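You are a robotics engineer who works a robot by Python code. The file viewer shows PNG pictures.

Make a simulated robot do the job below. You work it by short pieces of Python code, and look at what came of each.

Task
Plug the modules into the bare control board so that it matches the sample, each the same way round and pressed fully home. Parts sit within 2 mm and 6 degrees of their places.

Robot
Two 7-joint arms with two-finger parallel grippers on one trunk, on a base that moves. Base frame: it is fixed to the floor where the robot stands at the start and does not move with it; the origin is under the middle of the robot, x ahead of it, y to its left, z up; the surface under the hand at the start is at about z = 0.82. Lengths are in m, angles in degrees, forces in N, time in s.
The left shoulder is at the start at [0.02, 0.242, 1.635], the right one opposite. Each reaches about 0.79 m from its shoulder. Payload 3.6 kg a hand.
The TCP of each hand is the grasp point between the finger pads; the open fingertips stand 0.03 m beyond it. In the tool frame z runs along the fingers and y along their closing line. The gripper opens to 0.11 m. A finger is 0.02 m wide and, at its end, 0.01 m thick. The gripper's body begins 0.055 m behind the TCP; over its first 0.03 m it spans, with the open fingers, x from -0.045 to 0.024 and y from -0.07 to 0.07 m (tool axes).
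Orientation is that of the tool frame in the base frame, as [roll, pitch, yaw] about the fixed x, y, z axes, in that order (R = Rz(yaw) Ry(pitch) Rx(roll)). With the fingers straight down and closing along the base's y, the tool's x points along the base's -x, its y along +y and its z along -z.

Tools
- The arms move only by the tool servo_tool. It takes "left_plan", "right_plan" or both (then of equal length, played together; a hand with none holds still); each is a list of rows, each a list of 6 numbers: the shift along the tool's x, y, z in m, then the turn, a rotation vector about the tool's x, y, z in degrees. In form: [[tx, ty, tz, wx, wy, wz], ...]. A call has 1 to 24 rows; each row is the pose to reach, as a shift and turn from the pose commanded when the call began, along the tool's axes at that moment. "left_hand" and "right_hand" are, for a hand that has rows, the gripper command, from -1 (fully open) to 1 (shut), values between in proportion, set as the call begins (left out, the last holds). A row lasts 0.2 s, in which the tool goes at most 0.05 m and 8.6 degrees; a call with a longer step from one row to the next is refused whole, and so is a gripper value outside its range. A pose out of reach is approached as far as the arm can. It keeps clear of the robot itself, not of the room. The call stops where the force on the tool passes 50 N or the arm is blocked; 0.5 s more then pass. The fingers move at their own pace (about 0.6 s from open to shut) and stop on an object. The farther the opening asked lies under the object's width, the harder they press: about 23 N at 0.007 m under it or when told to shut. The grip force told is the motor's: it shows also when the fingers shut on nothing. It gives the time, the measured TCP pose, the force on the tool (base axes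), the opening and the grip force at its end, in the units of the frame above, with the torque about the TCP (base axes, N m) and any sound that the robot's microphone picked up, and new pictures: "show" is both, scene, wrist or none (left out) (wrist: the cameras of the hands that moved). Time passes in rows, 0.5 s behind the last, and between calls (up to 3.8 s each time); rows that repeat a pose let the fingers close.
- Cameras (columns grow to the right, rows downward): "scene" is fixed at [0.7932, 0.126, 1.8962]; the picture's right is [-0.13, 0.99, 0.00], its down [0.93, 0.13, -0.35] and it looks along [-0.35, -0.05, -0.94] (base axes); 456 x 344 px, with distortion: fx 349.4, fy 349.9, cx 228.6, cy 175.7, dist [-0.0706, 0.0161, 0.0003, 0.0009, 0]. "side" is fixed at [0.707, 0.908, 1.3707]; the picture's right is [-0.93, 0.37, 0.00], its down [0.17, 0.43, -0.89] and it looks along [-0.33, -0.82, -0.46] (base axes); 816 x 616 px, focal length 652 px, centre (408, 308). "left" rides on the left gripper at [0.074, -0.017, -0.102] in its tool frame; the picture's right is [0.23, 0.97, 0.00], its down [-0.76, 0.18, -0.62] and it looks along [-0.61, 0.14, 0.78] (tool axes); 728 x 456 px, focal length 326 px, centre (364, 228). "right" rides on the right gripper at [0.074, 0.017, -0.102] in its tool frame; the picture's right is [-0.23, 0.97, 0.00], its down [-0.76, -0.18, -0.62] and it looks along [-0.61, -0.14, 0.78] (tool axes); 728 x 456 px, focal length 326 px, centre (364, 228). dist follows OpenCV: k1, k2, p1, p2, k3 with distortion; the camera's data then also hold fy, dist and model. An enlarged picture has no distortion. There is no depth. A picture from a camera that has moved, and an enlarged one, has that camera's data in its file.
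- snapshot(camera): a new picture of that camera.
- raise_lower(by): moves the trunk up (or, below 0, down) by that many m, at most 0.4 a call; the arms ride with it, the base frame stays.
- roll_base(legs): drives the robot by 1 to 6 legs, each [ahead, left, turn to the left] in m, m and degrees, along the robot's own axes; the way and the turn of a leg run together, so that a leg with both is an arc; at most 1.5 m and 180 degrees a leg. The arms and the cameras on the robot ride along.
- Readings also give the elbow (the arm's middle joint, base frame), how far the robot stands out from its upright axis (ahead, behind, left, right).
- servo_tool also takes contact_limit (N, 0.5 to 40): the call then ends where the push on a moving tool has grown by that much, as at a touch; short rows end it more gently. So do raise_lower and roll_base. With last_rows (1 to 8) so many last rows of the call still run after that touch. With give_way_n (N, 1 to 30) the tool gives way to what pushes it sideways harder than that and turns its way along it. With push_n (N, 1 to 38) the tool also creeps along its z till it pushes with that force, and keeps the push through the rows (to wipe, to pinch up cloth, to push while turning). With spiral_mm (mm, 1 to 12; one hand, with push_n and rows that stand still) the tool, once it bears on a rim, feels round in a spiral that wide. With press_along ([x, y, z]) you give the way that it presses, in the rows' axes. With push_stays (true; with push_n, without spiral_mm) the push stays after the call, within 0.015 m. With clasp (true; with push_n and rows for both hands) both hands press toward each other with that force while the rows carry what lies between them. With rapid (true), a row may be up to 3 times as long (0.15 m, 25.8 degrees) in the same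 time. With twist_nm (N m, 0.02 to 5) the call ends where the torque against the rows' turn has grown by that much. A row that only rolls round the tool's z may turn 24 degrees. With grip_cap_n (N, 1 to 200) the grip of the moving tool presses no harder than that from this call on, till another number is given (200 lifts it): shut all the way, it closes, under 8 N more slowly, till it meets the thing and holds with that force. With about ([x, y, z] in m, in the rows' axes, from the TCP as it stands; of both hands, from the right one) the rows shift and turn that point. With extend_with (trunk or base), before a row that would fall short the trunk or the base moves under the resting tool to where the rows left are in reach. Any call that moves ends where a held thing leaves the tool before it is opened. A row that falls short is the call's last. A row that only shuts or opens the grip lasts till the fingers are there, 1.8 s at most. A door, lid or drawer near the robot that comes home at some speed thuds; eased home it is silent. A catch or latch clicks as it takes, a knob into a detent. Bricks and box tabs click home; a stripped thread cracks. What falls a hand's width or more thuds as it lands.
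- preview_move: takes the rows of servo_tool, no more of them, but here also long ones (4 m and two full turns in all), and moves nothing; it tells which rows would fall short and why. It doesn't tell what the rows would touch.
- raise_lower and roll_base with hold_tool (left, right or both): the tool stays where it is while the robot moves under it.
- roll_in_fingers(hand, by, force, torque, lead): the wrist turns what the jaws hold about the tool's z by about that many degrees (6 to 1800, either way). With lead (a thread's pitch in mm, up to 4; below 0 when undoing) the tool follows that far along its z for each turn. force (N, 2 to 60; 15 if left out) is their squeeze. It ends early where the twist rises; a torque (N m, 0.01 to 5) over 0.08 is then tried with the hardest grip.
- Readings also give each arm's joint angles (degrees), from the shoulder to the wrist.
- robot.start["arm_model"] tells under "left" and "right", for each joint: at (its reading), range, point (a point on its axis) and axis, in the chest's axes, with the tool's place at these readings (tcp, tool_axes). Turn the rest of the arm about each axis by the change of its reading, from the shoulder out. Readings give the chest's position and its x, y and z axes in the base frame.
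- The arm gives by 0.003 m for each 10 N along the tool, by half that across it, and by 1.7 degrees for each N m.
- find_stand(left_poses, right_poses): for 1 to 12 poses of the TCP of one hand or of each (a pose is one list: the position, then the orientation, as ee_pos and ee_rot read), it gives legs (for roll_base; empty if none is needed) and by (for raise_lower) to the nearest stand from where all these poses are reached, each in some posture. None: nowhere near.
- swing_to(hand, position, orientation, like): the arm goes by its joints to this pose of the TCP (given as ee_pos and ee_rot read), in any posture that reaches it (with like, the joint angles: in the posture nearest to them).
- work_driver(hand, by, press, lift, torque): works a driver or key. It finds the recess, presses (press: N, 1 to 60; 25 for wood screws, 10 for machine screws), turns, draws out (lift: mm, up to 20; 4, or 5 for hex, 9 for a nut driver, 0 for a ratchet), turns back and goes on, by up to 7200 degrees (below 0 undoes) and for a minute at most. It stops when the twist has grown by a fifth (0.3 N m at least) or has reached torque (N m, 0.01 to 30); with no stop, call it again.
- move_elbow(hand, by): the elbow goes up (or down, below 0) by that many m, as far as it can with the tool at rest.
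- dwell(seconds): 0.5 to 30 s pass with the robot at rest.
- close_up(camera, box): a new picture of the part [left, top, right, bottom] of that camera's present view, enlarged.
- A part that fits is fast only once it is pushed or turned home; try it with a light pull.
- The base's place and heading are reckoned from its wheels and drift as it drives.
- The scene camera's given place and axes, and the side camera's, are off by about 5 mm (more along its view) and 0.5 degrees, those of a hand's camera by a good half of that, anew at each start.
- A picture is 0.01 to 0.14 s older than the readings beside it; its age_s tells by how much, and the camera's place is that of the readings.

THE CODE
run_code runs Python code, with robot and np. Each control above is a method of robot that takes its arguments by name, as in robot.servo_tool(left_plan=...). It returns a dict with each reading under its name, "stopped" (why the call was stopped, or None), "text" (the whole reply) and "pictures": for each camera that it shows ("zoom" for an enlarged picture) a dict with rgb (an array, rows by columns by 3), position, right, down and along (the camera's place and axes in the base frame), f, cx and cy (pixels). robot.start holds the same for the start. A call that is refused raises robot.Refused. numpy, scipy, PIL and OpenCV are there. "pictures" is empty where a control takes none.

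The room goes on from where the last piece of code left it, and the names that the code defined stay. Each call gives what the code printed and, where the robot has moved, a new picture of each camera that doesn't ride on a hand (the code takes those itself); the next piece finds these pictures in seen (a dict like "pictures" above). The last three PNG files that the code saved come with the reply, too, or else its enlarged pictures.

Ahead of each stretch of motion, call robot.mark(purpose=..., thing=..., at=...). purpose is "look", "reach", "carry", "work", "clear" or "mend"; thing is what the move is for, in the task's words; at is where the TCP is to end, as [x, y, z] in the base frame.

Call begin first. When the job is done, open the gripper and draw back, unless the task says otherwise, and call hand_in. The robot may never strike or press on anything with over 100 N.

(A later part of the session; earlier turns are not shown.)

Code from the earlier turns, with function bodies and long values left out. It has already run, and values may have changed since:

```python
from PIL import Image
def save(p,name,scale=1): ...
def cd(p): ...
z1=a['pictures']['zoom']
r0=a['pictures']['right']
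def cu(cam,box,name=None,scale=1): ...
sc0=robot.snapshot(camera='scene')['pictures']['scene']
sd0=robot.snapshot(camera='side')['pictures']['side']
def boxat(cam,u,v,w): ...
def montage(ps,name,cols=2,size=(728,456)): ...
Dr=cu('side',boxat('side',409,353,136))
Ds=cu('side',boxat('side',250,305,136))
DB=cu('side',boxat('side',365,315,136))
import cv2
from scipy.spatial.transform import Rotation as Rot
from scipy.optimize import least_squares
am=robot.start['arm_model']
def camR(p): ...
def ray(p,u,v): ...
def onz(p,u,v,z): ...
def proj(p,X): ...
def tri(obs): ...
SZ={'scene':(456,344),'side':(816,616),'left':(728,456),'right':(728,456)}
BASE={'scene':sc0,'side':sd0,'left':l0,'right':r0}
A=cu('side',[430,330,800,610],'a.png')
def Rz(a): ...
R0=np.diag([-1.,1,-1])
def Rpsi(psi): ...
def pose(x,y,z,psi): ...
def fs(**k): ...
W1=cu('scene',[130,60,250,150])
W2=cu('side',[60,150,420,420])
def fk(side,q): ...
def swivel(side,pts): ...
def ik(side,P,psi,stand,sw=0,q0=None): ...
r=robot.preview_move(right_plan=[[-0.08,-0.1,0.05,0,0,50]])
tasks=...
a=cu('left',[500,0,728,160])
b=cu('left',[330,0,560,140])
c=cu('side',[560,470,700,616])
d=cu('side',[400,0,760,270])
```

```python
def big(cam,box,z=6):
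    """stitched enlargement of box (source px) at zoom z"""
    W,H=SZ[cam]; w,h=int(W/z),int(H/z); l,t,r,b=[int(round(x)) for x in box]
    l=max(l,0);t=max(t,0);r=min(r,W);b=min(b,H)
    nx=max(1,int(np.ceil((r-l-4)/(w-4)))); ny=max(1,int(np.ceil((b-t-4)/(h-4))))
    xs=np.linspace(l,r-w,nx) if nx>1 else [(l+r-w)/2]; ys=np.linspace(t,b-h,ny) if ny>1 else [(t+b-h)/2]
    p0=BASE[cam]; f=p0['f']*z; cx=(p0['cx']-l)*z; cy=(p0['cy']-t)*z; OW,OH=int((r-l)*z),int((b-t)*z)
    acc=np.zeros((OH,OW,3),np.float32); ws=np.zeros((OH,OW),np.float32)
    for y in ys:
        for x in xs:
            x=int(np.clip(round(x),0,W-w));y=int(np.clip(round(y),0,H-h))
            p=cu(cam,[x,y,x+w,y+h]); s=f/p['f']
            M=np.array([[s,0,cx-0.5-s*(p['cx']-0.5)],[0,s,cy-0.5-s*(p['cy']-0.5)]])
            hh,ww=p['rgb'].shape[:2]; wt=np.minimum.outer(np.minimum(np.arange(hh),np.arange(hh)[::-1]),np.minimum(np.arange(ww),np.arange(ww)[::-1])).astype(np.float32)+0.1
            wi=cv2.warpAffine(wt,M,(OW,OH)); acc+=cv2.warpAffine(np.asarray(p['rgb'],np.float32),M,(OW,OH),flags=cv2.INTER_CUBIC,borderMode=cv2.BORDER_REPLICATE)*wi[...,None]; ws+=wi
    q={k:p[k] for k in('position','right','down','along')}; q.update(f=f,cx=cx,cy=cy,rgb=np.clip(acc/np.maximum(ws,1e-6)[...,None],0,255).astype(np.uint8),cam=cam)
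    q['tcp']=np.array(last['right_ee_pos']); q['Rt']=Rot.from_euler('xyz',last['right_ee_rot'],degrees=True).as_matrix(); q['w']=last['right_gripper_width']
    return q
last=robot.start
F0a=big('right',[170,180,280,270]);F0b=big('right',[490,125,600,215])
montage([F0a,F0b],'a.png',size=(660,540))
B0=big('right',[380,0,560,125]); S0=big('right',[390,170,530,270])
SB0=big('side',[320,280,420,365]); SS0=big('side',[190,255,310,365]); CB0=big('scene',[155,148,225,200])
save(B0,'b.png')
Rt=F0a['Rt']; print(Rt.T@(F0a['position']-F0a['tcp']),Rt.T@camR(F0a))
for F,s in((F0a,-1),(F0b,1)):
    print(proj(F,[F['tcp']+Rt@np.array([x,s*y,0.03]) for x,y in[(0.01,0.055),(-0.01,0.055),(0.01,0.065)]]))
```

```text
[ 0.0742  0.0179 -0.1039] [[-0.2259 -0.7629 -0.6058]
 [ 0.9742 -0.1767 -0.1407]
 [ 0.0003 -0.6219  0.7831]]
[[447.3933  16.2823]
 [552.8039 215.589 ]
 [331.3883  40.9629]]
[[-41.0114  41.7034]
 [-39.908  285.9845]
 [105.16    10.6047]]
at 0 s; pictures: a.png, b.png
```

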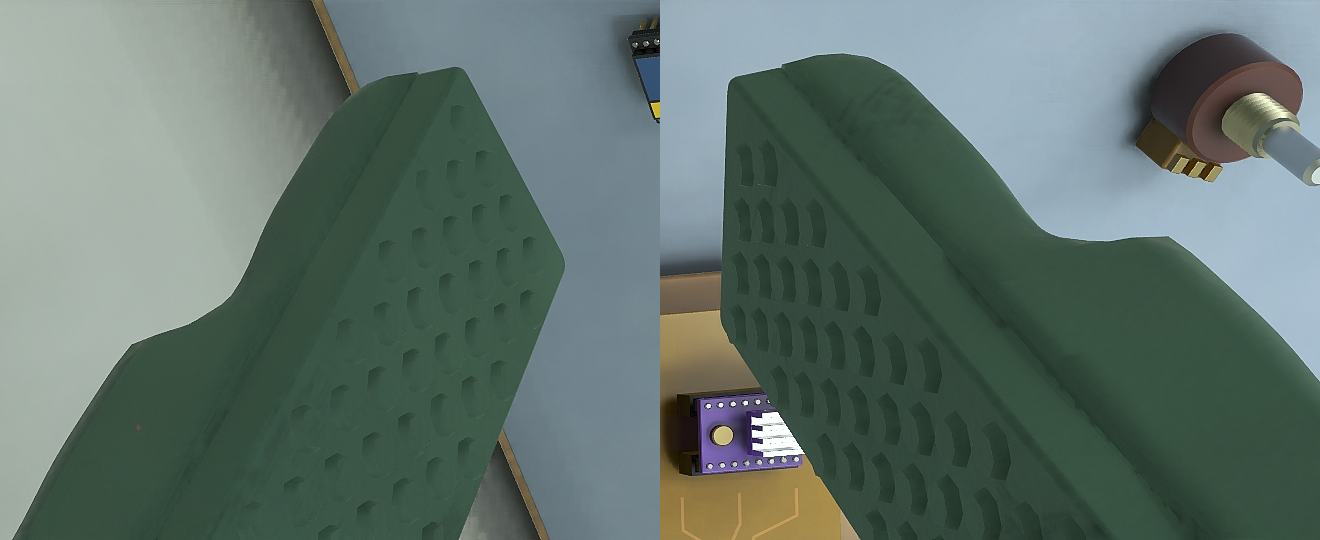

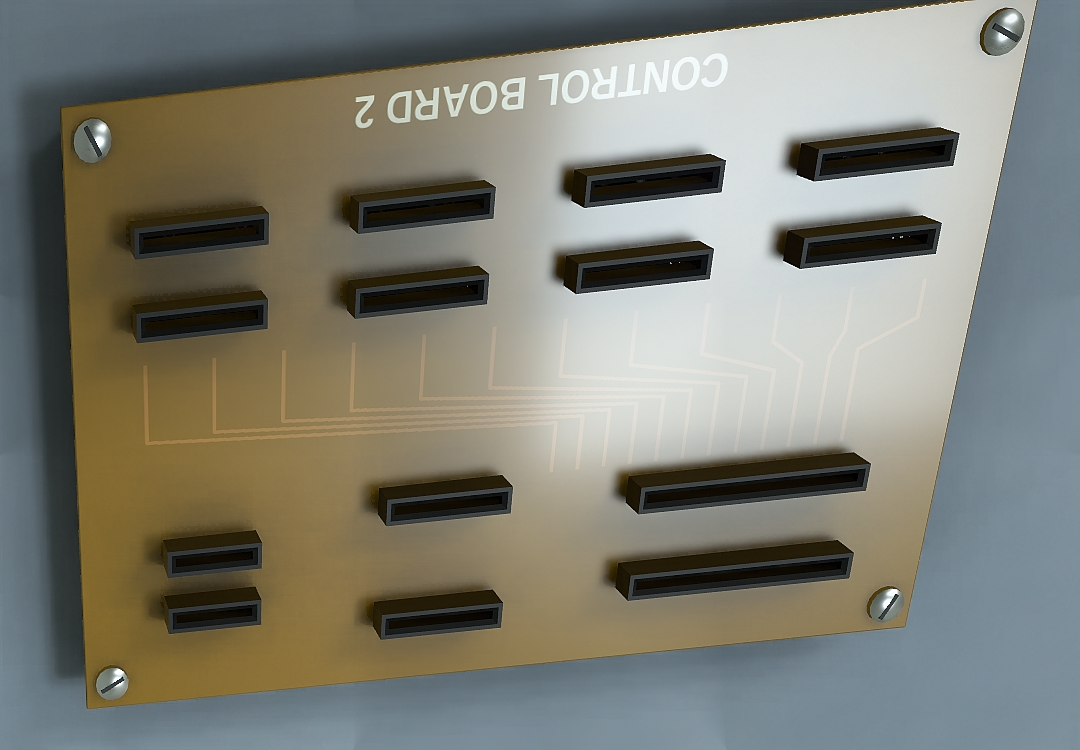

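```python
Rc0=Rt.T@camR(F0a); tc0=np.array([0.074,0.017,-0.102])
def rv(v): return cv2.Rodrigues(np.asarray(v,float))[0]
def pcam(p,Xc): 
    Xc=np.atleast_2d(Xc); return np.stack([p['cx']+p['f']*Xc[:,0]/Xc[:,2],p['cy']+p['f']*Xc[:,1]/Xc[:,2]],1)
fobs=[(F0a,1,-1,(461,64)),(F0a,-1,-1,(567,265)),(F0b,1,1,(68,76)),(F0b,-1,1,(59,322))]
def f(x):
    r=[]
    for p,sx,sy,uv in fobs:
        X=np.array([sx*x[6],sy*p['w']/2,0.03]); r+=list(pcam(p,(X-x[:3])@(rv(x[3:6])@Rc0))[0]-uv)
    return np.r_[np.array(r)/1.5,x[3:6]/0.005]
s=least_squares(f,np.r_[tc0,0,0,0,0.01]); print(s.x*1000,s.fun)
tc=s.x[:3].copy(); Rc=rv(s.x[3:6])@Rc0

# ---- generic edge fitting (model units: mm) ----
from scipy.ndimage import map_coordinates, gaussian_filter
def prep(p):
    if 'g' not in p: p['g']=np.stack([gaussian_filter(np.sqrt(p['rgb'][...,c].astype(np.float32)+4)*16,0.8) for c in range(3)],0)
    return p['g']
def samples(segs,ns):
    P=[];D=[];I=[]
    for i,((a,b),n) in enumerate(zip(segs,ns)):
        a=np.array(a,float);b=np.array(b,float);t=np.linspace(0.15,0.85,n)[:,None] if np.linalg.norm(b-a)<8 else np.linspace(0.07,0.93,n)[:,None]
        P.append(a+(b-a)*t);D.append(np.tile((b-a)/np.linalg.norm(b-a),(n,1)));I+= [i]*n
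    return np.vstack(P),np.vstack(D),np.array(I)
def hidden(P,C,boxes,eps=0.12):
    h=np.zeros(len(P),bool); d=C-P; d=np.where(np.abs(d)<1e-9,1e-9,d)
    for lo,hi in boxes:
        t1=(np.array(lo)+eps-P)/d;t2=(np.array(hi)-eps-P)/d
        tn=np.minimum(t1,t2).max(1);tf=np.maximum(t1,t2).min(1); h|=(tn<tf)&(tf>0)&(tn<1)
    return h
def findedges(p,uv,nrm,rad,thr=2.0):
    g=prep(p); t=np.arange(-rad-1,rad+1.01,0.25)
    X=uv[:,0,None]+nrm[:,0,None]*t-0.5;Y=uv[:,1,None]+nrm[:,1,None]*t-0.5
    pr=0
    for k in(-2,-1,0,1,2):
        pr=pr+np.stack([map_coordinates(g[c],[Y+k*nrm[:,0,None],X-k*nrm[:,1,None]],order=1,mode='nearest') for c in range(3)],0)/5
    gr=np.sqrt(((pr[...,8:]-pr[...,:-8])**2).mean(0))/2; tt=t[4:-4]
    pk=np.zeros_like(gr,bool); pk[:,1:-1]=(gr[:,1:-1]>=gr[:,:-2])&(gr[:,1:-1]>gr[:,2:])
    sc=np.where(pk&(gr>thr),np.minimum(gr,12)*np.exp(-0.5*(tt/(0.8*rad))**2),0); j=sc.argmax(1)
    ok=sc.max(1)>0
    H,W=g.shape[1:]; ok&=(uv[:,0]>3)&(uv[:,0]<W-3)&(uv[:,1]>3)&(uv[:,1]<H-3)
    return uv+nrm*tt[j][:,None],ok
def rect(x0,x1,y0,y1,z): return [((x0,y0,z),(x1,y0,z)),((x1,y0,z),(x1,y1,z)),((x1,y1,z),(x0,y1,z)),((x0,y1,z),(x0,y0,z))]
def verts(x0,x1,y0,y1,z0,z1): return [((x,y,z0),(x,y,z1)) for x in(x0,x1) for y in(y0,y1)]
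def match(p,segs,boxes,R,t,rad,occl=None,step=1.2,thr=2.0):
    """R,t: model(mm)->camera(mm)"""
    ns=[int(np.clip(np.linalg.norm(np.subtract(b,a))/step,4,30)) for a,b in segs]
    P,D,I=samples(segs,ns); Xc=P@R.T+t; uv=pcam(p,Xc); d=pcam(p,Xc+0.1*D@R.T)-uv; d/=np.linalg.norm(d,axis=1)[:,None]+1e-12; n=np.stack([-d[:,1],d[:,0]],1)
    e,ok=findedges(p,uv,n,rad,thr); ok&=~hidden(P,-R.T@t,boxes)&(Xc[:,2]>20)
    if occl is not None: ok&=~occl(Xc)
    return dict(P=P[ok],e=e[ok],n=n[ok],I=I[ok],ok=ok,ns=ns,p=p)
def eres(m,R,t,P=None): return ((pcam(m['p'],(m['P'] if P is None else P)@R.T+t)-m['e'])*m['n']).sum(1)
def draw(p,items,name=None,scale=1,crop=None,gamma=1.0):
    im=(255*(p['rgb']/255.)**gamma).astype(np.uint8); im=cv2.resize(im,None,fx=scale,fy=scale,interpolation=cv2.INTER_CUBIC)
    for segs,boxes,R,t,col in items:
        P,D,I=samples(segs,[int(np.clip(np.linalg.norm(np.subtract(b,a))/0.7,3,80)) for a,b in segs]); P=P[~hidden(P,-R.T@t,boxes)]
        for u in pcam(p,P@R.T+t)*scale-0.5:
            if np.abs(u).max()<1e4: cv2.circle(im,(int(u[0]*16),int(u[1]*16)),14,col,-1,cv2.LINE_AA,4)
    if crop is not None: im=im[int(crop[1]*scale):int(crop[3]*scale),int(crop[0]*scale):int(crop[2]*scale)]
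    if name: Image.fromarray(im).save(name)
    return im
NAMES=['teal','green','red','purple','yellow','display','blue']
NP=dict(teal=8,green=8,red=8,purple=8,yellow=6,display=8,blue=15); RS=dict(teal=12.7,green=12.7,red=12.7,purple=12.7,yellow=10.16,display=20.32,blue=15.24)
def boardmodel(g,skip=()):
    segs=[];boxes=[]; w,e,h,L,Wd=g[9:14]
    for i,n in enumerate(NAMES):
        a=g[i]; b=g[7] if i<4 else g[8]; l=(NP[n]-1)*2.54/2+e
        for s in(-1,1):
            y=b+s*RS[n]/2; boxes.append(((a-l,y-w,-h),(a+l,y+w,0)))
            if n not in skip: segs+=rect(a-l,a+l,y-w,y+w,0)+rect(a-l,a+l,y-w,y+w,-h)+verts(a-l,a+l,y-w,y+w,-h,0)
        if n in skip: boxes.append(((a-l-2.5,b-RS[n]/2-3.5,0),(a+l+3.5,b+RS[n]/2+3.5,22 if n=='yellow' else 14)))
    segs+=rect(-L,L,-Wd,Wd,-h)
    return segs,boxes
g=np.array([-55.5,-18.5,18.5,55.5,-53.5,-11.5,42.6,24,-27,2.25,2.25,8.5,78,50])
def pnp(p,X,uv):
    K=np.array([[p['f'],0,p['cx']],[0,p['f'],p['cy']],[0,0,1.]]); R=camR(p).T@Rz(82.6); t=camR(p).T@(np.array([0.411,-0.05,0.846])-p['position'])*1000
    s=least_squares(lambda x:(pcam(p,np.array(X)@(rv(x[:3])@R).T+t+x[3:])-np.array(uv)).ravel(),np.zeros(6)); print('pnp',np.abs(s.fun).max()); return rv(s.x[:3])@R,t+s.x[3:]
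PB=[pnp(B0,[(-78,50,-8.5),(-78,-50,-8.5),(78,-50,-8.5),(66.6,32.6,0)],[(61,108),(87,709),(905,626),(960,134)]),
    pnp(DB,[(-78,-50,-8.5),(-78,50,-8.5),(78,50,-8.5),(78,-50,-8.5)],np.array([(371,399),(1012,327),(1253,810),(537,899)])/2)]
views=[B0,DB]
for rad in(4,3,2,1.5):
    sg,bx=boardmodel(g); ms=[match(p,sg,bx,R,t,rad) for p,(R,t) in zip(views,PB)]
    def f(x):
        gg=x[12:]; sg,_=boardmodel(gg); P=samples(sg,ms[0]['ns'])[0]
        return np.concatenate([eres(m,rv(x[6*i:6*i+3])@PB[i][0],PB[i][1]+x[6*i+3:6*i+6],P[m['ok']]) for i,m in enumerate(ms)])
    s=least_squares(f,np.r_[np.zeros(12),g],loss='soft_l1',f_scale=0.4,x_scale='jac'); g=s.x[12:]
    PB=[(rv(s.x[6*i:6*i+3])@PB[i][0],PB[i][1]+s.x[6*i+3:6*i+6]) for i in range(2)]
    print(rad,len(s.fun),np.median(np.abs(s.fun)),g)
for p,(R,t) in zip(views,PB):
    print(p['position']+camR(p)@t/1000,Rot.from_matrix(camR(p)@R).as_euler('xyz',degrees=True))
print(B0['tcp']+Rt@(tc+Rc@PB[0][1]/1000),Rot.from_matrix(Rt@Rc@PB[0][0]).as_euler('xyz',degrees=True))
sg,bx=boardmodel(g); _=draw(B0,[(sg,bx,*PB[0],(255,0,0))],'a.png',1.4)
```

```text
[ 73.3491  13.2037 -94.4463  -2.0504  -0.0362  -0.7386   9.6419] [-0.0745  0.4473  0.0692 -0.577  -0.3115 -0.3362  0.3497  0.451  -0.4101 -0.0072 -0.1477]
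pnp 0.8393566544044688
pnp 0.2662195689556768
4 2760 0.16443042714295075 [-55.8561 -18.9158  18.0628  55.069  -53.8241 -11.8963  42.1015  24.087  -26.9123   2.2647   2.1788   8.05    77.8456  49.8803]
3 2674 0.1930002835853427 [-55.9385 -18.9415  18.0513  55.0773 -53.8982 -11.9236  42.0982  24.0997 -26.8959   2.2686   2.2119   8.0032  77.8289  49.8863]
2 2631 0.2219132239561585 [-55.9443 -18.9529  18.0412  55.0628 -53.9047 -11.9363  42.0907  24.1072 -26.8876   2.2685   2.2134   7.9975  77.8343  49.8922]
1.5 2593 0.21145984955770786 [-55.9293 -18.9438  18.0467  55.0715 -53.8915 -11.9256  42.0966  24.1055 -26.8875   2.2687   2.2113   7.9935  77.8163  49.8843]
[ 0.4103 -0.0499  0.8483] [-0.0917  0.0745 82.7495]
[ 0.4061 -0.0509  0.8449] [-0.0882  0.1015 82.5403]
[ 0.4111 -0.0538  0.8391] [-0.079  -0.0423 82.7919]
at 0 s; pictures: a.png
```

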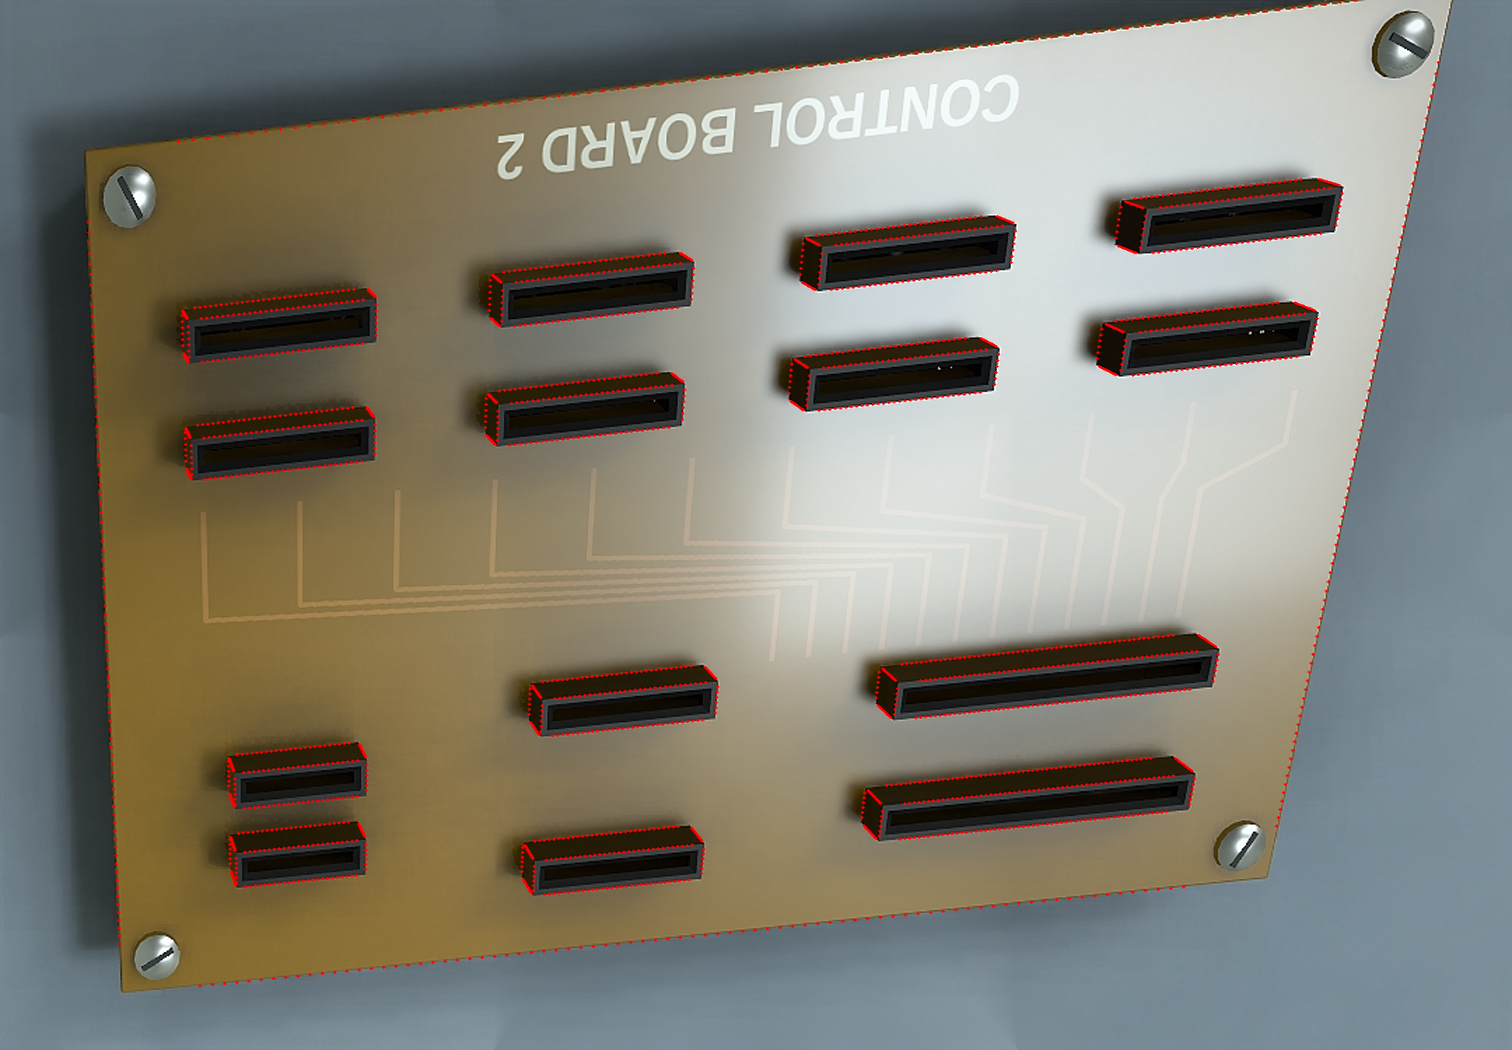

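```python
G=np.array([-56,-19,18,55,-54,-12,42,24,-27,2.21,2.25,8.0,77.85,49.9])
def show(r):
    global last
    last=r
    print('t',r['time_s'],'stopped:',r['stopped'],'| pos',r['right_ee_pos'],'rot',r['right_ee_rot'],'F',r['right_contact_force'],'T',r['right_torque'],'w',r['right_gripper_width'],'grip',r['right_finger_force'],'\n  q',r['right_joint angles'],'elbow',r['right_elbow'],'base',r['robot x, y, heading'],'chest',r['chest position'])
    ex=[l for l in r['text'].split('\n') if not l.startswith(('left_','right_','time_s','trunk tr','robot x','stands','chest'))]
    if ex: print('  ',ex)
    return r
robot.mark(purpose='reach',thing='teal module',at=[0.368,0.263,0.857])
r=show(robot.roll_base(legs=[[0.0765,0.205,33]])); print(r['text'])
save(robot.snapshot(camera='right')['pictures']['right'],'a.png')
```

```text
t 3.0 stopped: None | pos [0.4225, 0.2889, 1.1172] rot [-179.9, -0.1, -148.4] F [0.1, -0.4, 0.4] T [0.0, -0.02, 0.02] w 0.1101 grip 0.0 
  q [9.7, -3.2, -12.5, 80.5, 34.8, -110.4, 48.5] elbow [0.2152, 0.089, 1.3352] base [0.0209, 0.2173, 31.9] chest [0.0178, 0.2207, 1.636]
time_s: 3.0
left_ee_pos: [0.2407, 0.5646, 1.1637]
left_ee_rot: [-179.9, -0.1, -148.4]
left_contact_force: [0.2, -0.5, 0.4]
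left_torque: [-0.03, 0.02, 0.01]
left_gripper_width: 0.1099
left_finger_force: 0.0
left_joint angles: [7.2, -2.1, -9.8, 93.1, 43.3, -125.4, 54.0]
left_elbow: [-0.0249, 0.456, 1.3319]
right_ee_pos: [0.4225, 0.2889, 1.1172]
right_ee_rot: [-179.9, -0.1, -148.4]
right_contact_force: [0.1, -0.4, 0.4]
right_torque: [0.0, -0.02, 0.02]
right_gripper_width: 0.1101
right_finger_force: 0.0
right_joint angles: [9.7, -3.2, -12.5, 80.5, 34.8, -110.4, 48.5]
right_elbow: [0.2152, 0.089, 1.3352]
trunk travel left (down, up): [-0.749, 0.014]
robot x, y, heading: [0.0209, 0.2173, 31.9]
stands out: [0.442, 0.327, 0.299, 0.296]
chest position: [0.0178, 0.2207, 1.636]
chest axes: [[0.8507, 0.5256, -0.0003], [-0.5256, 0.8507, -0.0013], [-0.0004, 0.0013, 1.0]]
at 3 s; pictures: scene, side, a.png
```

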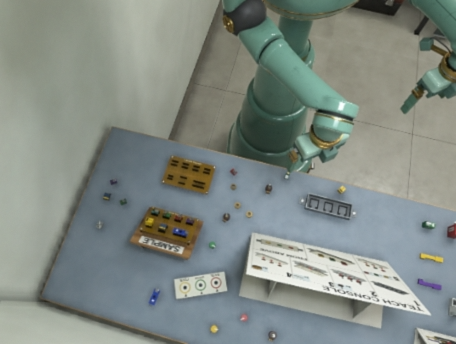

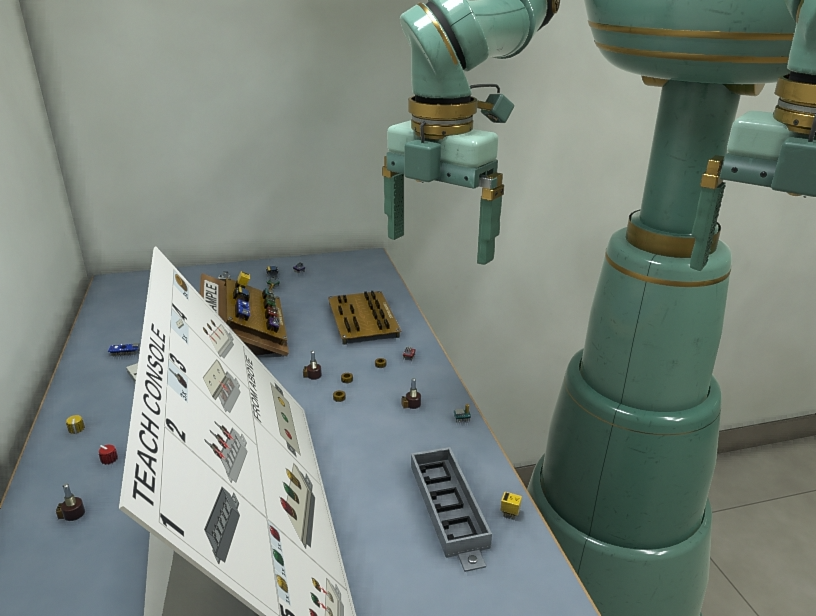

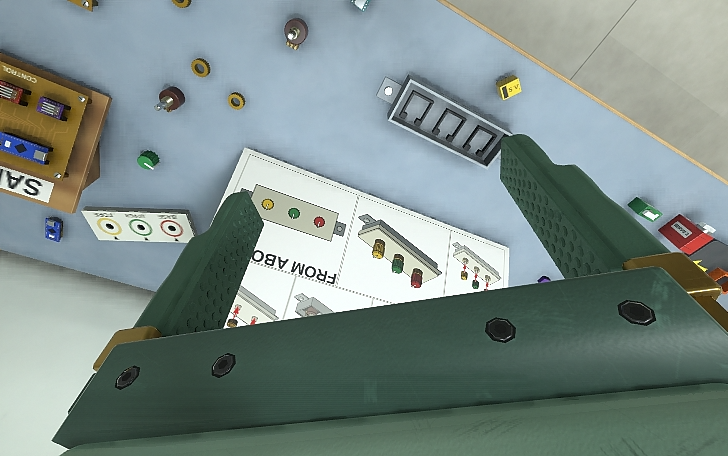

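```python
p=robot.snapshot(camera='right')['pictures']['right']; print(cd(p))
Rt1=Rot.from_euler('xyz',last['right_ee_rot'],degrees=True).as_matrix(); print(Rt1.T@(p['position']-np.array(last['right_ee_pos'])),Rt1.T@camR(p))
Y1=big('right',[470,55,550,120]); BL1=big('right',[15,200,95,265]); S1b=big('right',[0,65,115,180])
montage([Y1,BL1,S1b],'a.png',cols=3,size=(690,690))
fa=cu('side',boxat('side',440,230,136),'b.png')
def mkrows(wps,start,vmax=0.04,wmax=8.0,blend=0.02,nmin=2,ease=True):
    """wps: list of (pos,psi or R); start: (pos,R) commanded. Smooth rows through the waypoints."""
    P=[np.array(start[0],float)]+[np.array(w[0],float) for w in wps]
    Rs=[start[1]]+[Rpsi(w[1]) if np.isscalar(w[1]) else w[1] for w in wps]
    yaw=[0.]
    for a,b in zip(Rs[:-1],Rs[1:]): yaw.append(yaw[-1]+Rot.from_matrix(a.T@b).as_rotvec(degrees=True)[2])
    Q=np.c_[np.array(P),yaw]; c=[max(np.linalg.norm(d[:3])/vmax,abs(d[3])/wmax,1e-3) for d in np.diff(Q,axis=0)]; T=np.r_[0,np.cumsum(c)]
    wd=1.6 if ease else 1e-3; n=max(int(np.ceil(T[-1]+wd)),nmin); rows=[]
    tilt=Rot.from_matrix(Rz(-yaw[-1])@Rs[0].T@Rs[-1]).as_rotvec()
    for k in range(1,n+1):
        t=(T[-1]+wd)*k/n+np.linspace(-wd,0,15); q=np.array([np.interp(t,T,Q[:,j]).mean() for j in range(4)])
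        rows.append(list(Rs[0].T@(q[:3]-P[0]))+list(Rot.from_matrix(Rz(q[3])@rv(tilt*k/n)).as_rotvec(degrees=True)))
    return [[float(v) for v in r] for r in rows],(P[-1],Rs[-1])
def toolpose(p):
    R=camR(p)@Rc0.T; return np.array(p['position'])-R@tc0,R
print(toolpose(p),toolpose(r0))
cmd=toolpose(p)
rows,_=mkrows([((0.368,0.263,1.117),-14)],cmd); print(np.array(rows)); print(robot.preview_move(right_plan=rows)['text'])
```

```text
{'position': array([0.3514, 0.2651, 1.2205]), 'right': array([-0.3191,  0.9478, -0.0013]), 'down': array([0.7413, 0.2504, 0.6227]), 'along': array([ 0.5905,  0.1977, -0.7825]), 'f': 325.7, 'cx': 364.0, 'cy': 228.0, 'age_s': 0.05}
[ 0.0732  0.0168 -0.1032] [[-0.2249 -0.7615 -0.6079]
 [ 0.9744 -0.1762 -0.1396]
 [-0.0008 -0.6237  0.7816]]
(array([0.4234, 0.2894, 1.1186]), array([[-0.8512, -0.5249,  0.0013],
       [-0.5249,  0.8512, -0.0006],
       [-0.0008, -0.0012, -1.    ]])) (array([ 0.3825, -0.1543,  1.118 ]), array([[-1., -0., -0.],
       [ 0.,  1.,  0.],
       [-0.,  0., -1.]]))
[[ 0.0029  0.0003  0.0001 -0.0024  0.0099  2.1907]
 [ 0.011   0.0012  0.0003 -0.0058  0.0196  8.2153]
 [ 0.0208  0.0023  0.0005 -0.0105  0.0289 15.5229]
 [ 0.0305  0.0033  0.0008 -0.0165  0.0377 22.8306]
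 [ 0.0403  0.0044  0.001  -0.0237  0.0459 30.1382]
 [ 0.0501  0.0054  0.0012 -0.0321  0.0535 37.4459]
 [ 0.0581  0.0063  0.0014 -0.0409  0.0607 43.4704]
 [ 0.0611  0.0066  0.0015 -0.0482  0.0687 45.6612]]
every row is in reach
at 3 s; pictures: scene, side, b.png
```

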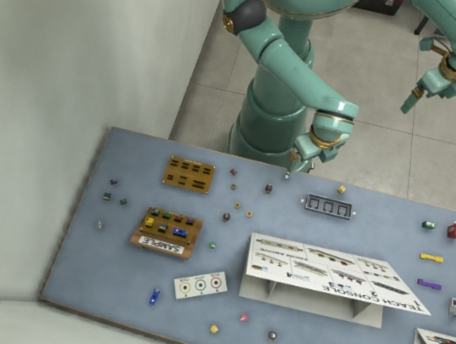

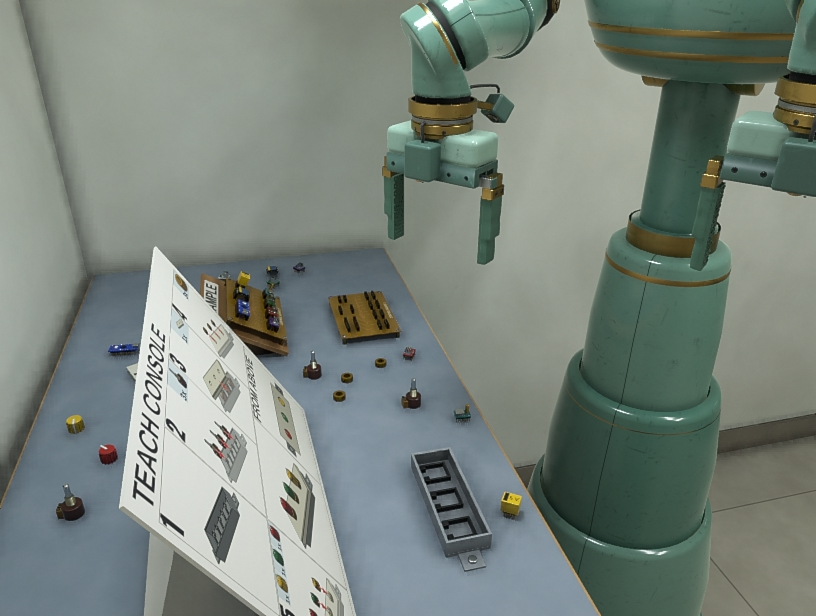

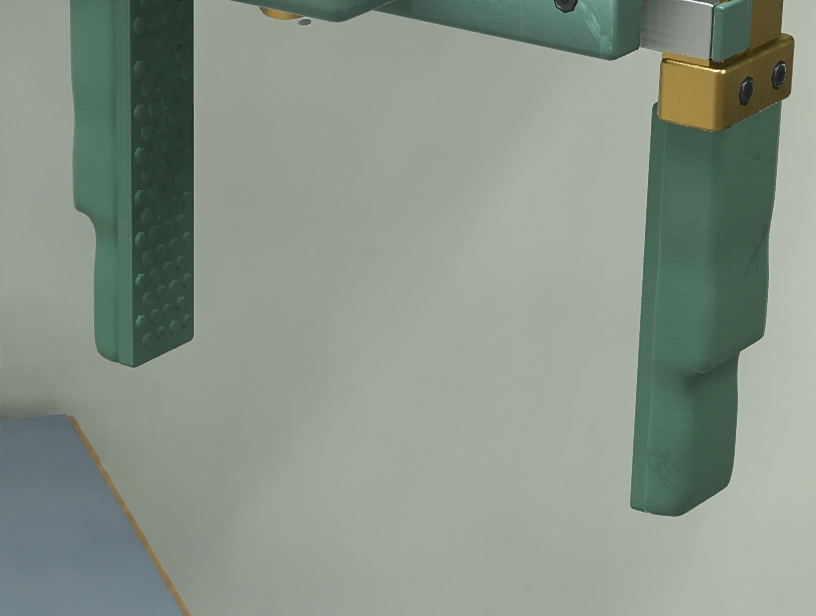

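```python
def gw(w): return float(np.clip(1-2*w/0.11,-1,1))
def snap(name=None,scale=1):
    p=robot.snapshot(camera='right')['pictures']['right']
    if name: save(p,name,scale)
    return p
def psi_of(R): return float(np.degrees(np.arctan2(-R[1,0],-R[0,0])))
def where():
    P,R=toolpose(snap()); print('   tool(cam)',P,'psi',round(psi_of(R),2),'z-axis',R[:,2],' cmd-err mm',(P-cmd[0])*1000); return P,R
def go(wps,w=None,vmax=0.04,wmax=8.0,nmin=2,ease=True,hold=0,**kw):
    global cmd
    rows,end=mkrows(wps,cmd,vmax,wmax,nmin=nmin,ease=ease); rows+= [rows[-1]]*hold
    assert len(rows)<=24,len(rows)
    pv=robot.preview_move(right_plan=rows)['text']
    if 'every row is in reach' not in pv: raise RuntimeError(pv)
    if w is not None: kw['right_hand']=gw(w)
    r=show(robot.servo_tool(right_plan=rows,**kw)); cmd=end; where(); return r
r=go([((0.368,0.263,1.117),-14)],w=0.030)
p1=snap('a.png'); T1=big('right',[330,0,450,76])
r=show(robot.raise_lower(by=-0.205)); cmd=(cmd[0]+[0,0,-0.205],cmd[1]); where()
p2=snap('b.png',1.5)
```

```text
t 5.6 stopped: None | pos [0.366, 0.2599, 1.1174] rot [-180.0, -0.2, 166.0] F [0.7, -0.1, -0.2] T [0.02, 0.0, 0.04] w 0.0299 grip 0.0 
  q [-1.8, -3.5, -13.6, 93.6, 33.7, -113.5, 96.3] elbow [0.1609, 0.0522, 1.3243] base [0.021, 0.217, 31.9] chest [0.0165, 0.2172, 1.6351]
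   ["right joints allow a turn about the tool's z of: [0.0, -310.0]"]
   tool(cam) [0.3662 0.2598 1.1176] psi -13.96 z-axis [-0.0032 -0.0006 -1.    ]  cmd-err mm [-1.8165 -3.2063  0.6008]
t 8.6 stopped: None | pos [0.3668, 0.2609, 0.9134] rot [-180.0, -0.2, 166.0] F [0.2, -0.1, -0.5] T [-0.04, -0.01, -0.01] w 0.0299 grip 0.1 
  q [-1.7, -3.4, -13.7, 94.3, 33.5, -113.4, 96.3] elbow [0.1626, 0.0553, 1.1185] base [0.021, 0.217, 31.9] chest [0.0223, 0.2209, 1.4294]
   tool(cam) [0.3678 0.2606 0.9121] psi -13.94 z-axis [-0.003   0.0018 -1.    ]  cmd-err mm [-0.1754 -2.4364  0.1374]
at 9 s; pictures: scene, side, a.png, b.png
```

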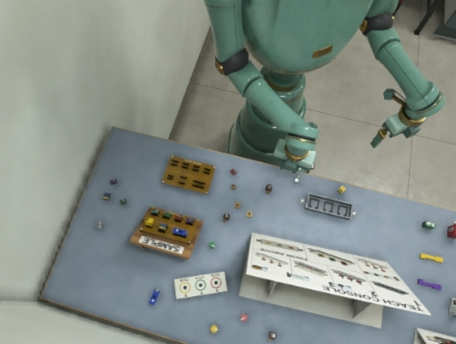

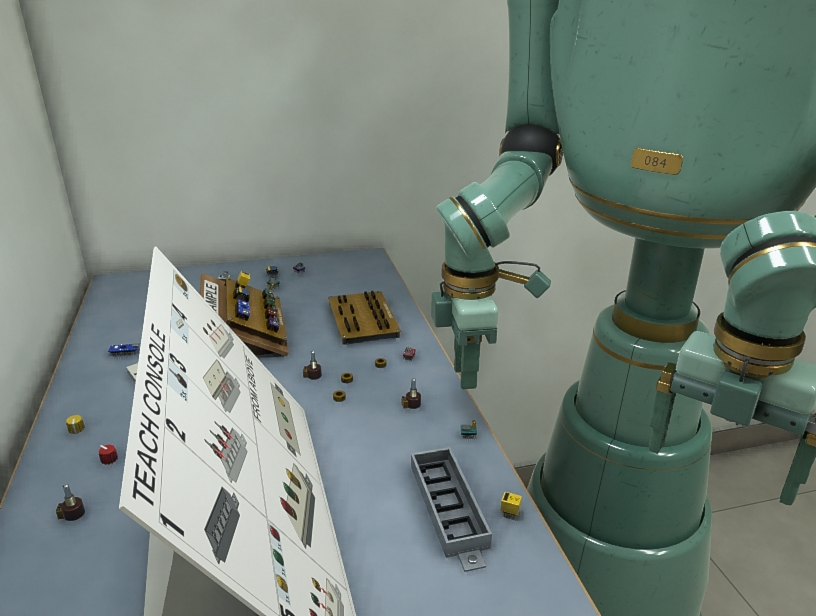

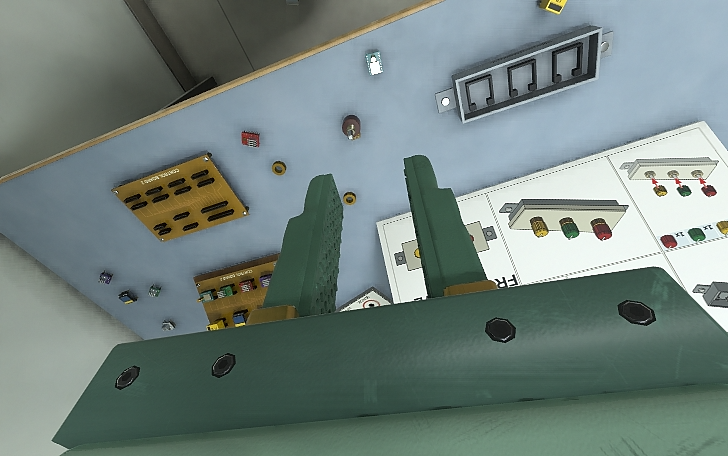

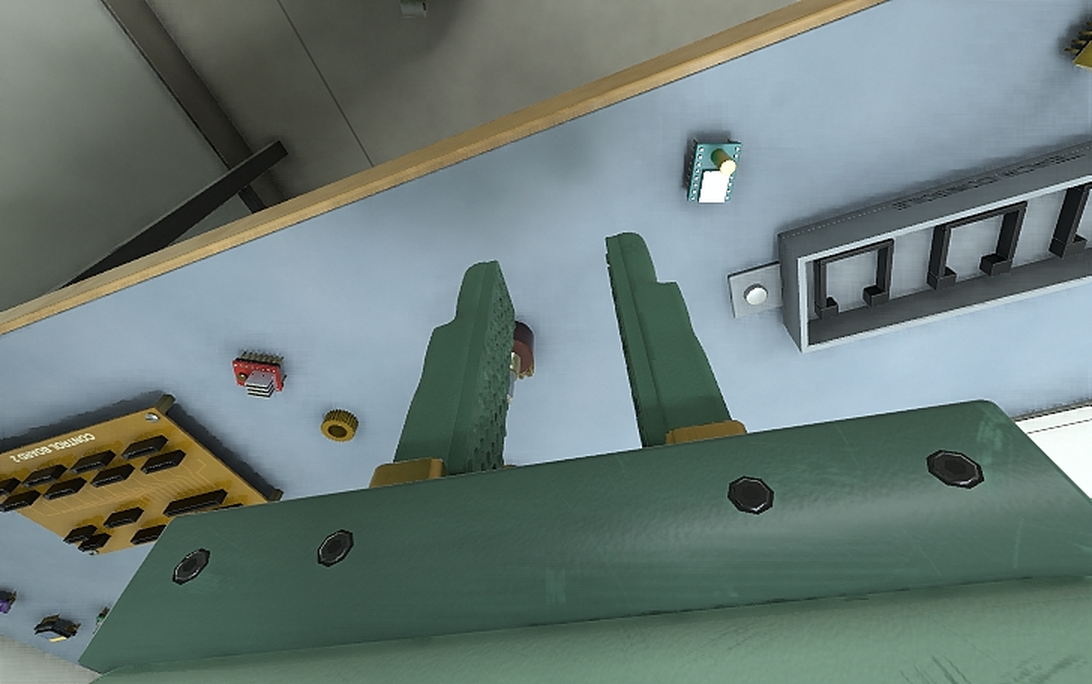

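```python
T2=big('right',[430,78,530,152]); F1=big('right',[300,145,440,220])
Dt2=cu('side',boxat('side',469,405,136))
montage([cv2.resize(T2['rgb'],None,fx=1.4,fy=1.4,interpolation=cv2.INTER_CUBIC),F1,Dt2,np.clip(np.abs(seen['side']['rgb'].astype(int)-sd0['rgb'])*3,0,255)],'a.png',size=(840,622))
print(T2['rgb'].shape,F1['rgb'].shape)
```

```text
(444, 600, 3) (450, 840, 3)
at 9 s; pictures: a.png
```

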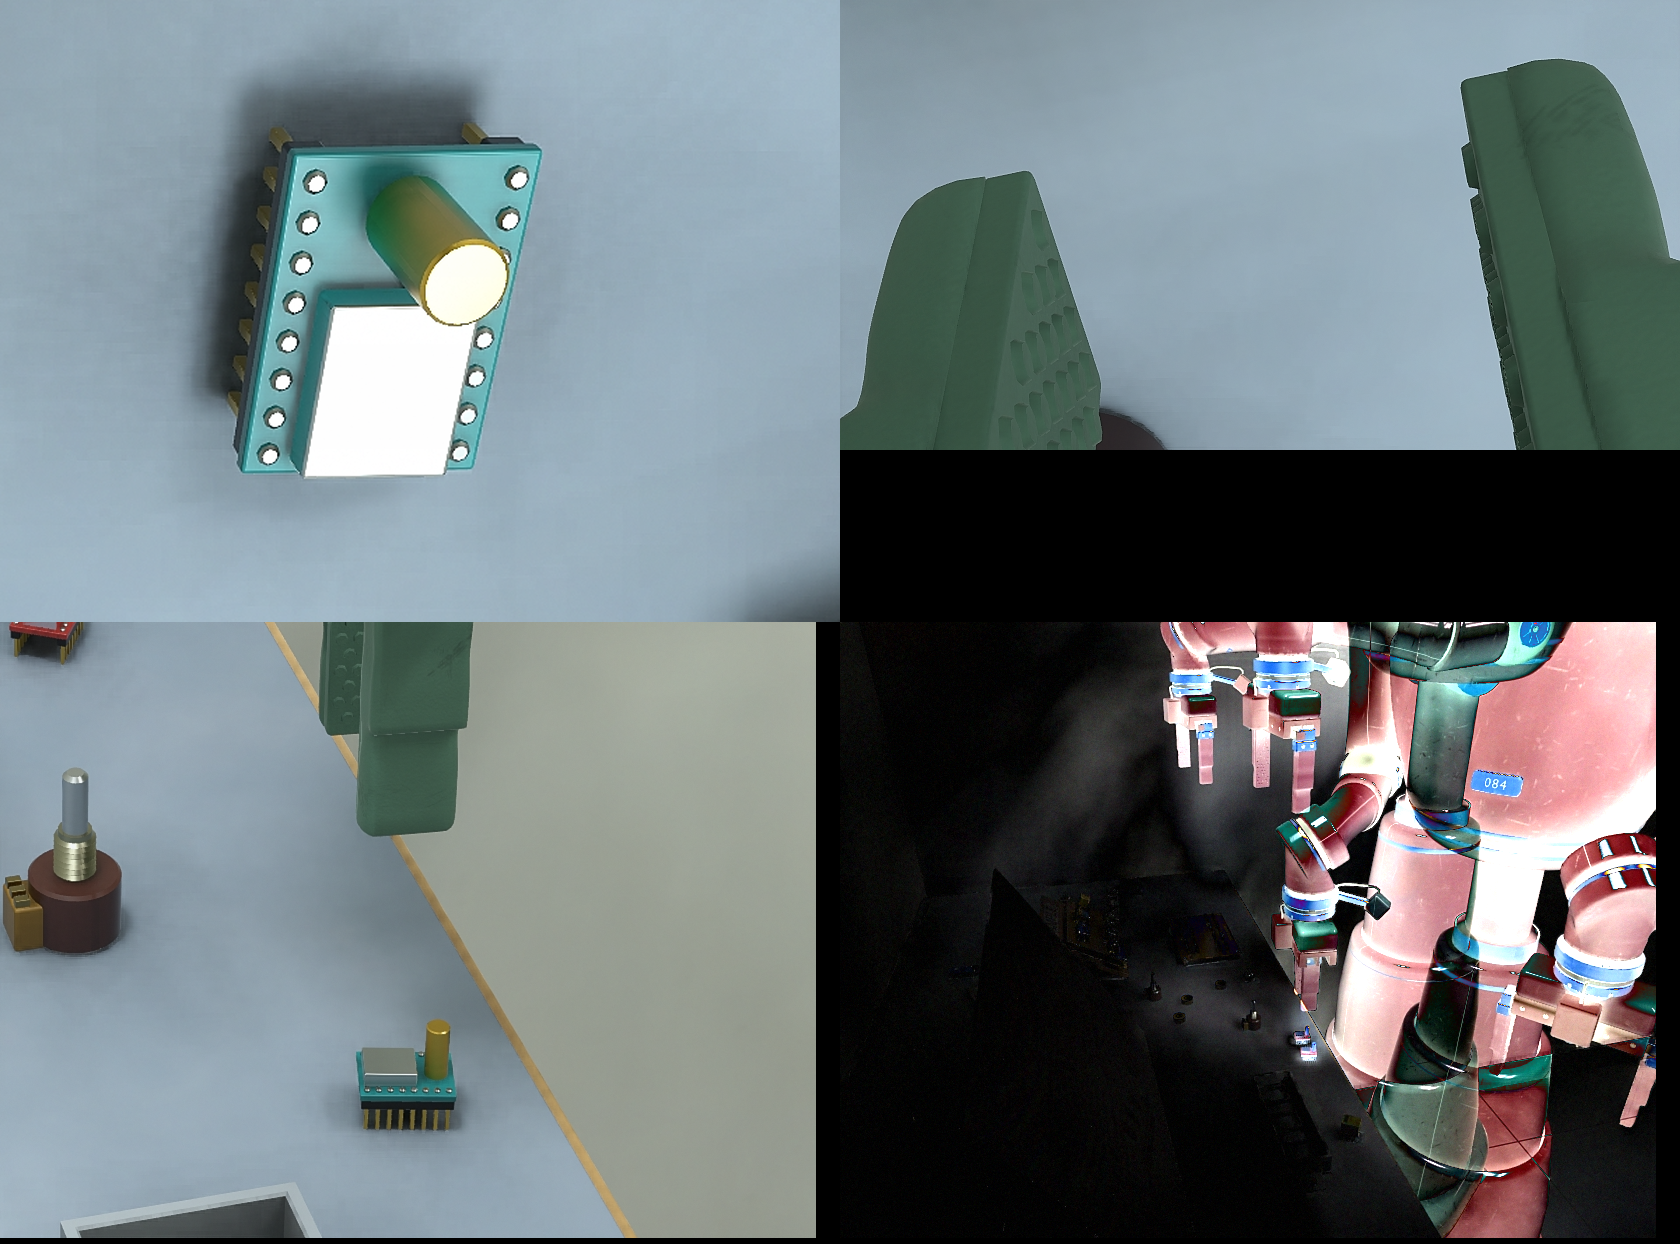

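```python
fobs=fobs[:4]+[(F1,1,-1,(190,170)),(F1,-1,-1,(262,385)),(F1,1,1,(621,79))]
def f(x):
    r=[]
    for p,sx,sy,uv in fobs:
        X=np.array([sx*x[6],sy*(p['w']/2+x[7]),0.03]); r+=list(pcam(p,(X-x[:3])@(rv(x[3:6])@Rc0))[0]-uv)
    return np.r_[np.array(r)/1.5,x[3:6]/0.002]
s=least_squares(f,np.r_[tc0,0,0,0,0.01,0]); print(s.x*1000,s.fun)
tc=s.x[:3].copy(); Rc=rv(s.x[3:6])@Rc0
def campose(p):
    """calibrated camera in base frame (mm)"""
    if p.get('cam')=='right':
        P,R=toolpose(p); return (P+R@tc)*1000,R@Rc
    return np.array(p['position'])*1000,camR(p)
def m2c(p,X,Rm):
    C,R=campose(p); return R.T@Rm,R.T@(np.array(X)-C)
def ptfit(p,X,uv,x0,z=None):
    def f(x):
        R,t=m2c(p,[x[0],x[1],x[2] if z is None else z],Rz(x[3])); return (pcam(p,np.array(X)@R.T+t)-np.array(uv)).ravel()
    s=least_squares(f,x0); print('ptfit',s.x,'max res',np.abs(s.fun).max().round(2)); return s.x
# bright dot centres
im=T2['rgb'].astype(float).min(2); n,lab,st,cen=cv2.connectedComponentsWithStats((im>225).astype(np.uint8))
cen=cen[(st[:,4]>60)&(st[:,4]<250)]+0.5
ap=np.array([(316,183),(309,225),(302,266),(295,305),(288,344),(282,382),(275,419),(269,456),(519,179),(510,221),(484,340),(476,379),(468,416),(460,453)])/1.4
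uv=np.array([cen[np.linalg.norm(cen-a,axis=1).argmin()] for a in ap])
X=[((i-3.5)*2.54,-6.35,0) for i in range(8)]+[((i-3.5)*2.54,6.35,0) for i in(0,1,4,5,6,7)]
xd=ptfit(T2,X,uv,[368,300,830,-20])
xp=ptfit(T2,[(-10.15,-7.6,0),(-10.15,7.6,0),(10.15,7.6,0),(10.15,-7.6,0)],np.array([(288,152),(542,148),(472,469),(242,472)])/1.4,[368,300,830,-20])
ptfit(Dt2,[(-10.15,7.6,0),(10.15,7.6,0),(10.15,-7.6,0)],[(456,1094-622),(359,1095-622),(357,1052-622)],[368,300,830,-20])
def crop(p,l,t,r,b,s=3,gamma=1.0): return cv2.resize((255*(p['rgb'][t:b,l:r]/255.)**gamma).astype(np.uint8),None,fx=s,fy=s,interpolation=cv2.INTER_CUBIC)
montage([crop(Dt2,340,390,480,520,6,0.7),crop(Dr,340,245,480,375,6,0.7)],'a.png',size=(840,780))
for p,X in((Dt2,[0.368,0.31,0.828]),(Dr,[0.382,0.097,0.828])): print(proj(p,[X,np.add(X,[0,0,0.001])]))
```

```text
[ 74.5296  13.6163 -96.3511  -0.9754  -0.0468   0.0703   9.7985   0.866 ] [ 0.145   0.9319  0.3966 -0.1461 -0.1583 -0.0384  0.632   0.8651 -0.0216 -0.7112 -0.6396 -0.8168 -0.324  -0.1106 -0.4877 -0.0234  0.0351]
ptfit [382.5715 318.1999 831.1262 -25.8917] max res 0.16
ptfit [379.8479 317.3003 835.6627 -25.5259] max res 1.98
ptfit [381.8574 309.9417 840.5124 -22.2452] max res 1.62
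[[459.7906 481.9582]
 [460.017  478.3129]]
[[397.7352 328.4466]
 [397.7332 325.1973]]
at 9 s; pictures: a.png
```

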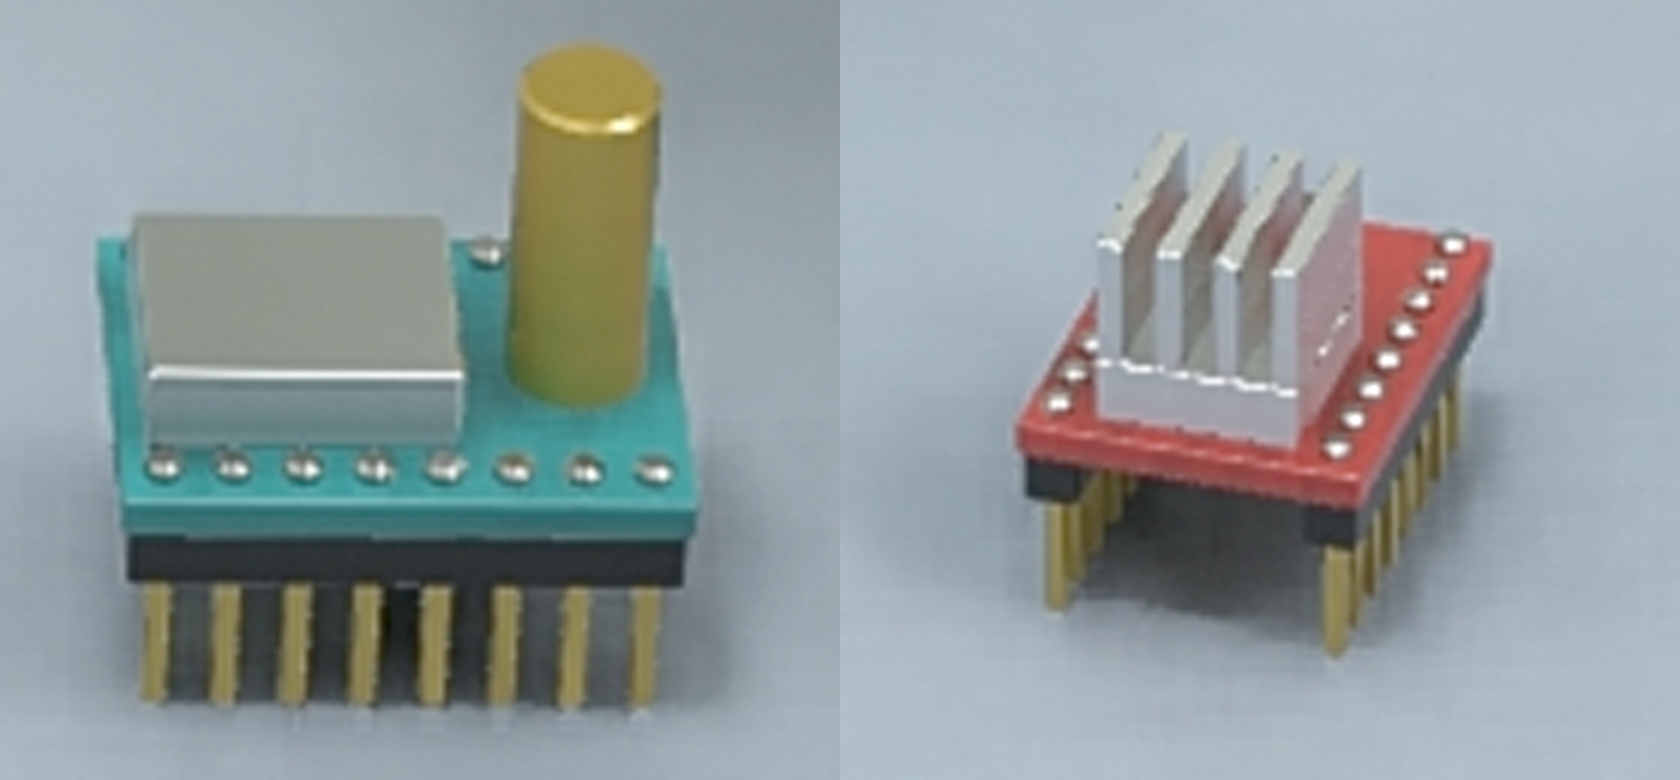

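```python
_big=big
def big(cam,box,z=6):
    q=_big(cam,box,z); q['cmd']=(cmd[0].copy(),cmd[1].copy()); return q
def campose(p):
    if p.get('cam')=='right':
        P,R=p['cmd'] if 'cmd' in p else toolpose(p); return (P+R@tc)*1000,R@Rc
    return np.array(p['position'])*1000,camR(p)
T2['cmd']=cmd
X=[((i-3.5)*2.54,-6.35,0) for i in range(8)]+[((i-3.5)*2.54,6.35,0) for i in(0,1,4,5,6,7)]
xd=ptfit(T2,X,uv,[368,300,830,-20])
gp=np.array([xd[0],xd[1],xd[2]-0.5-3.2+30])/1000
robot.mark(purpose='reach',thing='teal module',at=gp.round(4).tolist())
r=go([(gp+[0,0,0.03],xd[3]),(gp+[0,0,0.001],xd[3])],vmax=0.02)
T3=big('right',[315,125,435,215]); Dt3=cu('side',boxat('side',469,420,136))
montage([cv2.resize(T3['rgb'],None,fx=1.5,fy=1.5,interpolation=cv2.INTER_CUBIC),crop(Dt3,300,260,520,480,3)],'a.png',size=(1080,810))
```

```text
ptfit [383.0121 320.4744 831.1149 -25.9281] max res 0.27
t 10.5 stopped: None | pos [0.3794, 0.3195, 0.8591] rot [-179.9, 0.0, 154.4] F [-0.2, -0.3, 0.5] T [0.03, 0.0, -0.01] w 0.0299 grip 0.0 
  q [10.4, -4.6, -20.8, 69.1, 28.0, -95.6, 107.8] elbow [0.2159, 0.0967, 1.1304] base [0.021, 0.217, 31.9] chest [0.0224, 0.221, 1.4294]
   ["right joints allow a turn about the tool's z of: [0.0, -310.0]"]
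   tool(cam) [0.3804 0.3195 0.8594] psi -25.9 z-axis [-0.     -0.0016 -1.    ]  cmd-err mm [-2.576  -0.961   0.9618]
at 10 s; pictures: scene, side
```

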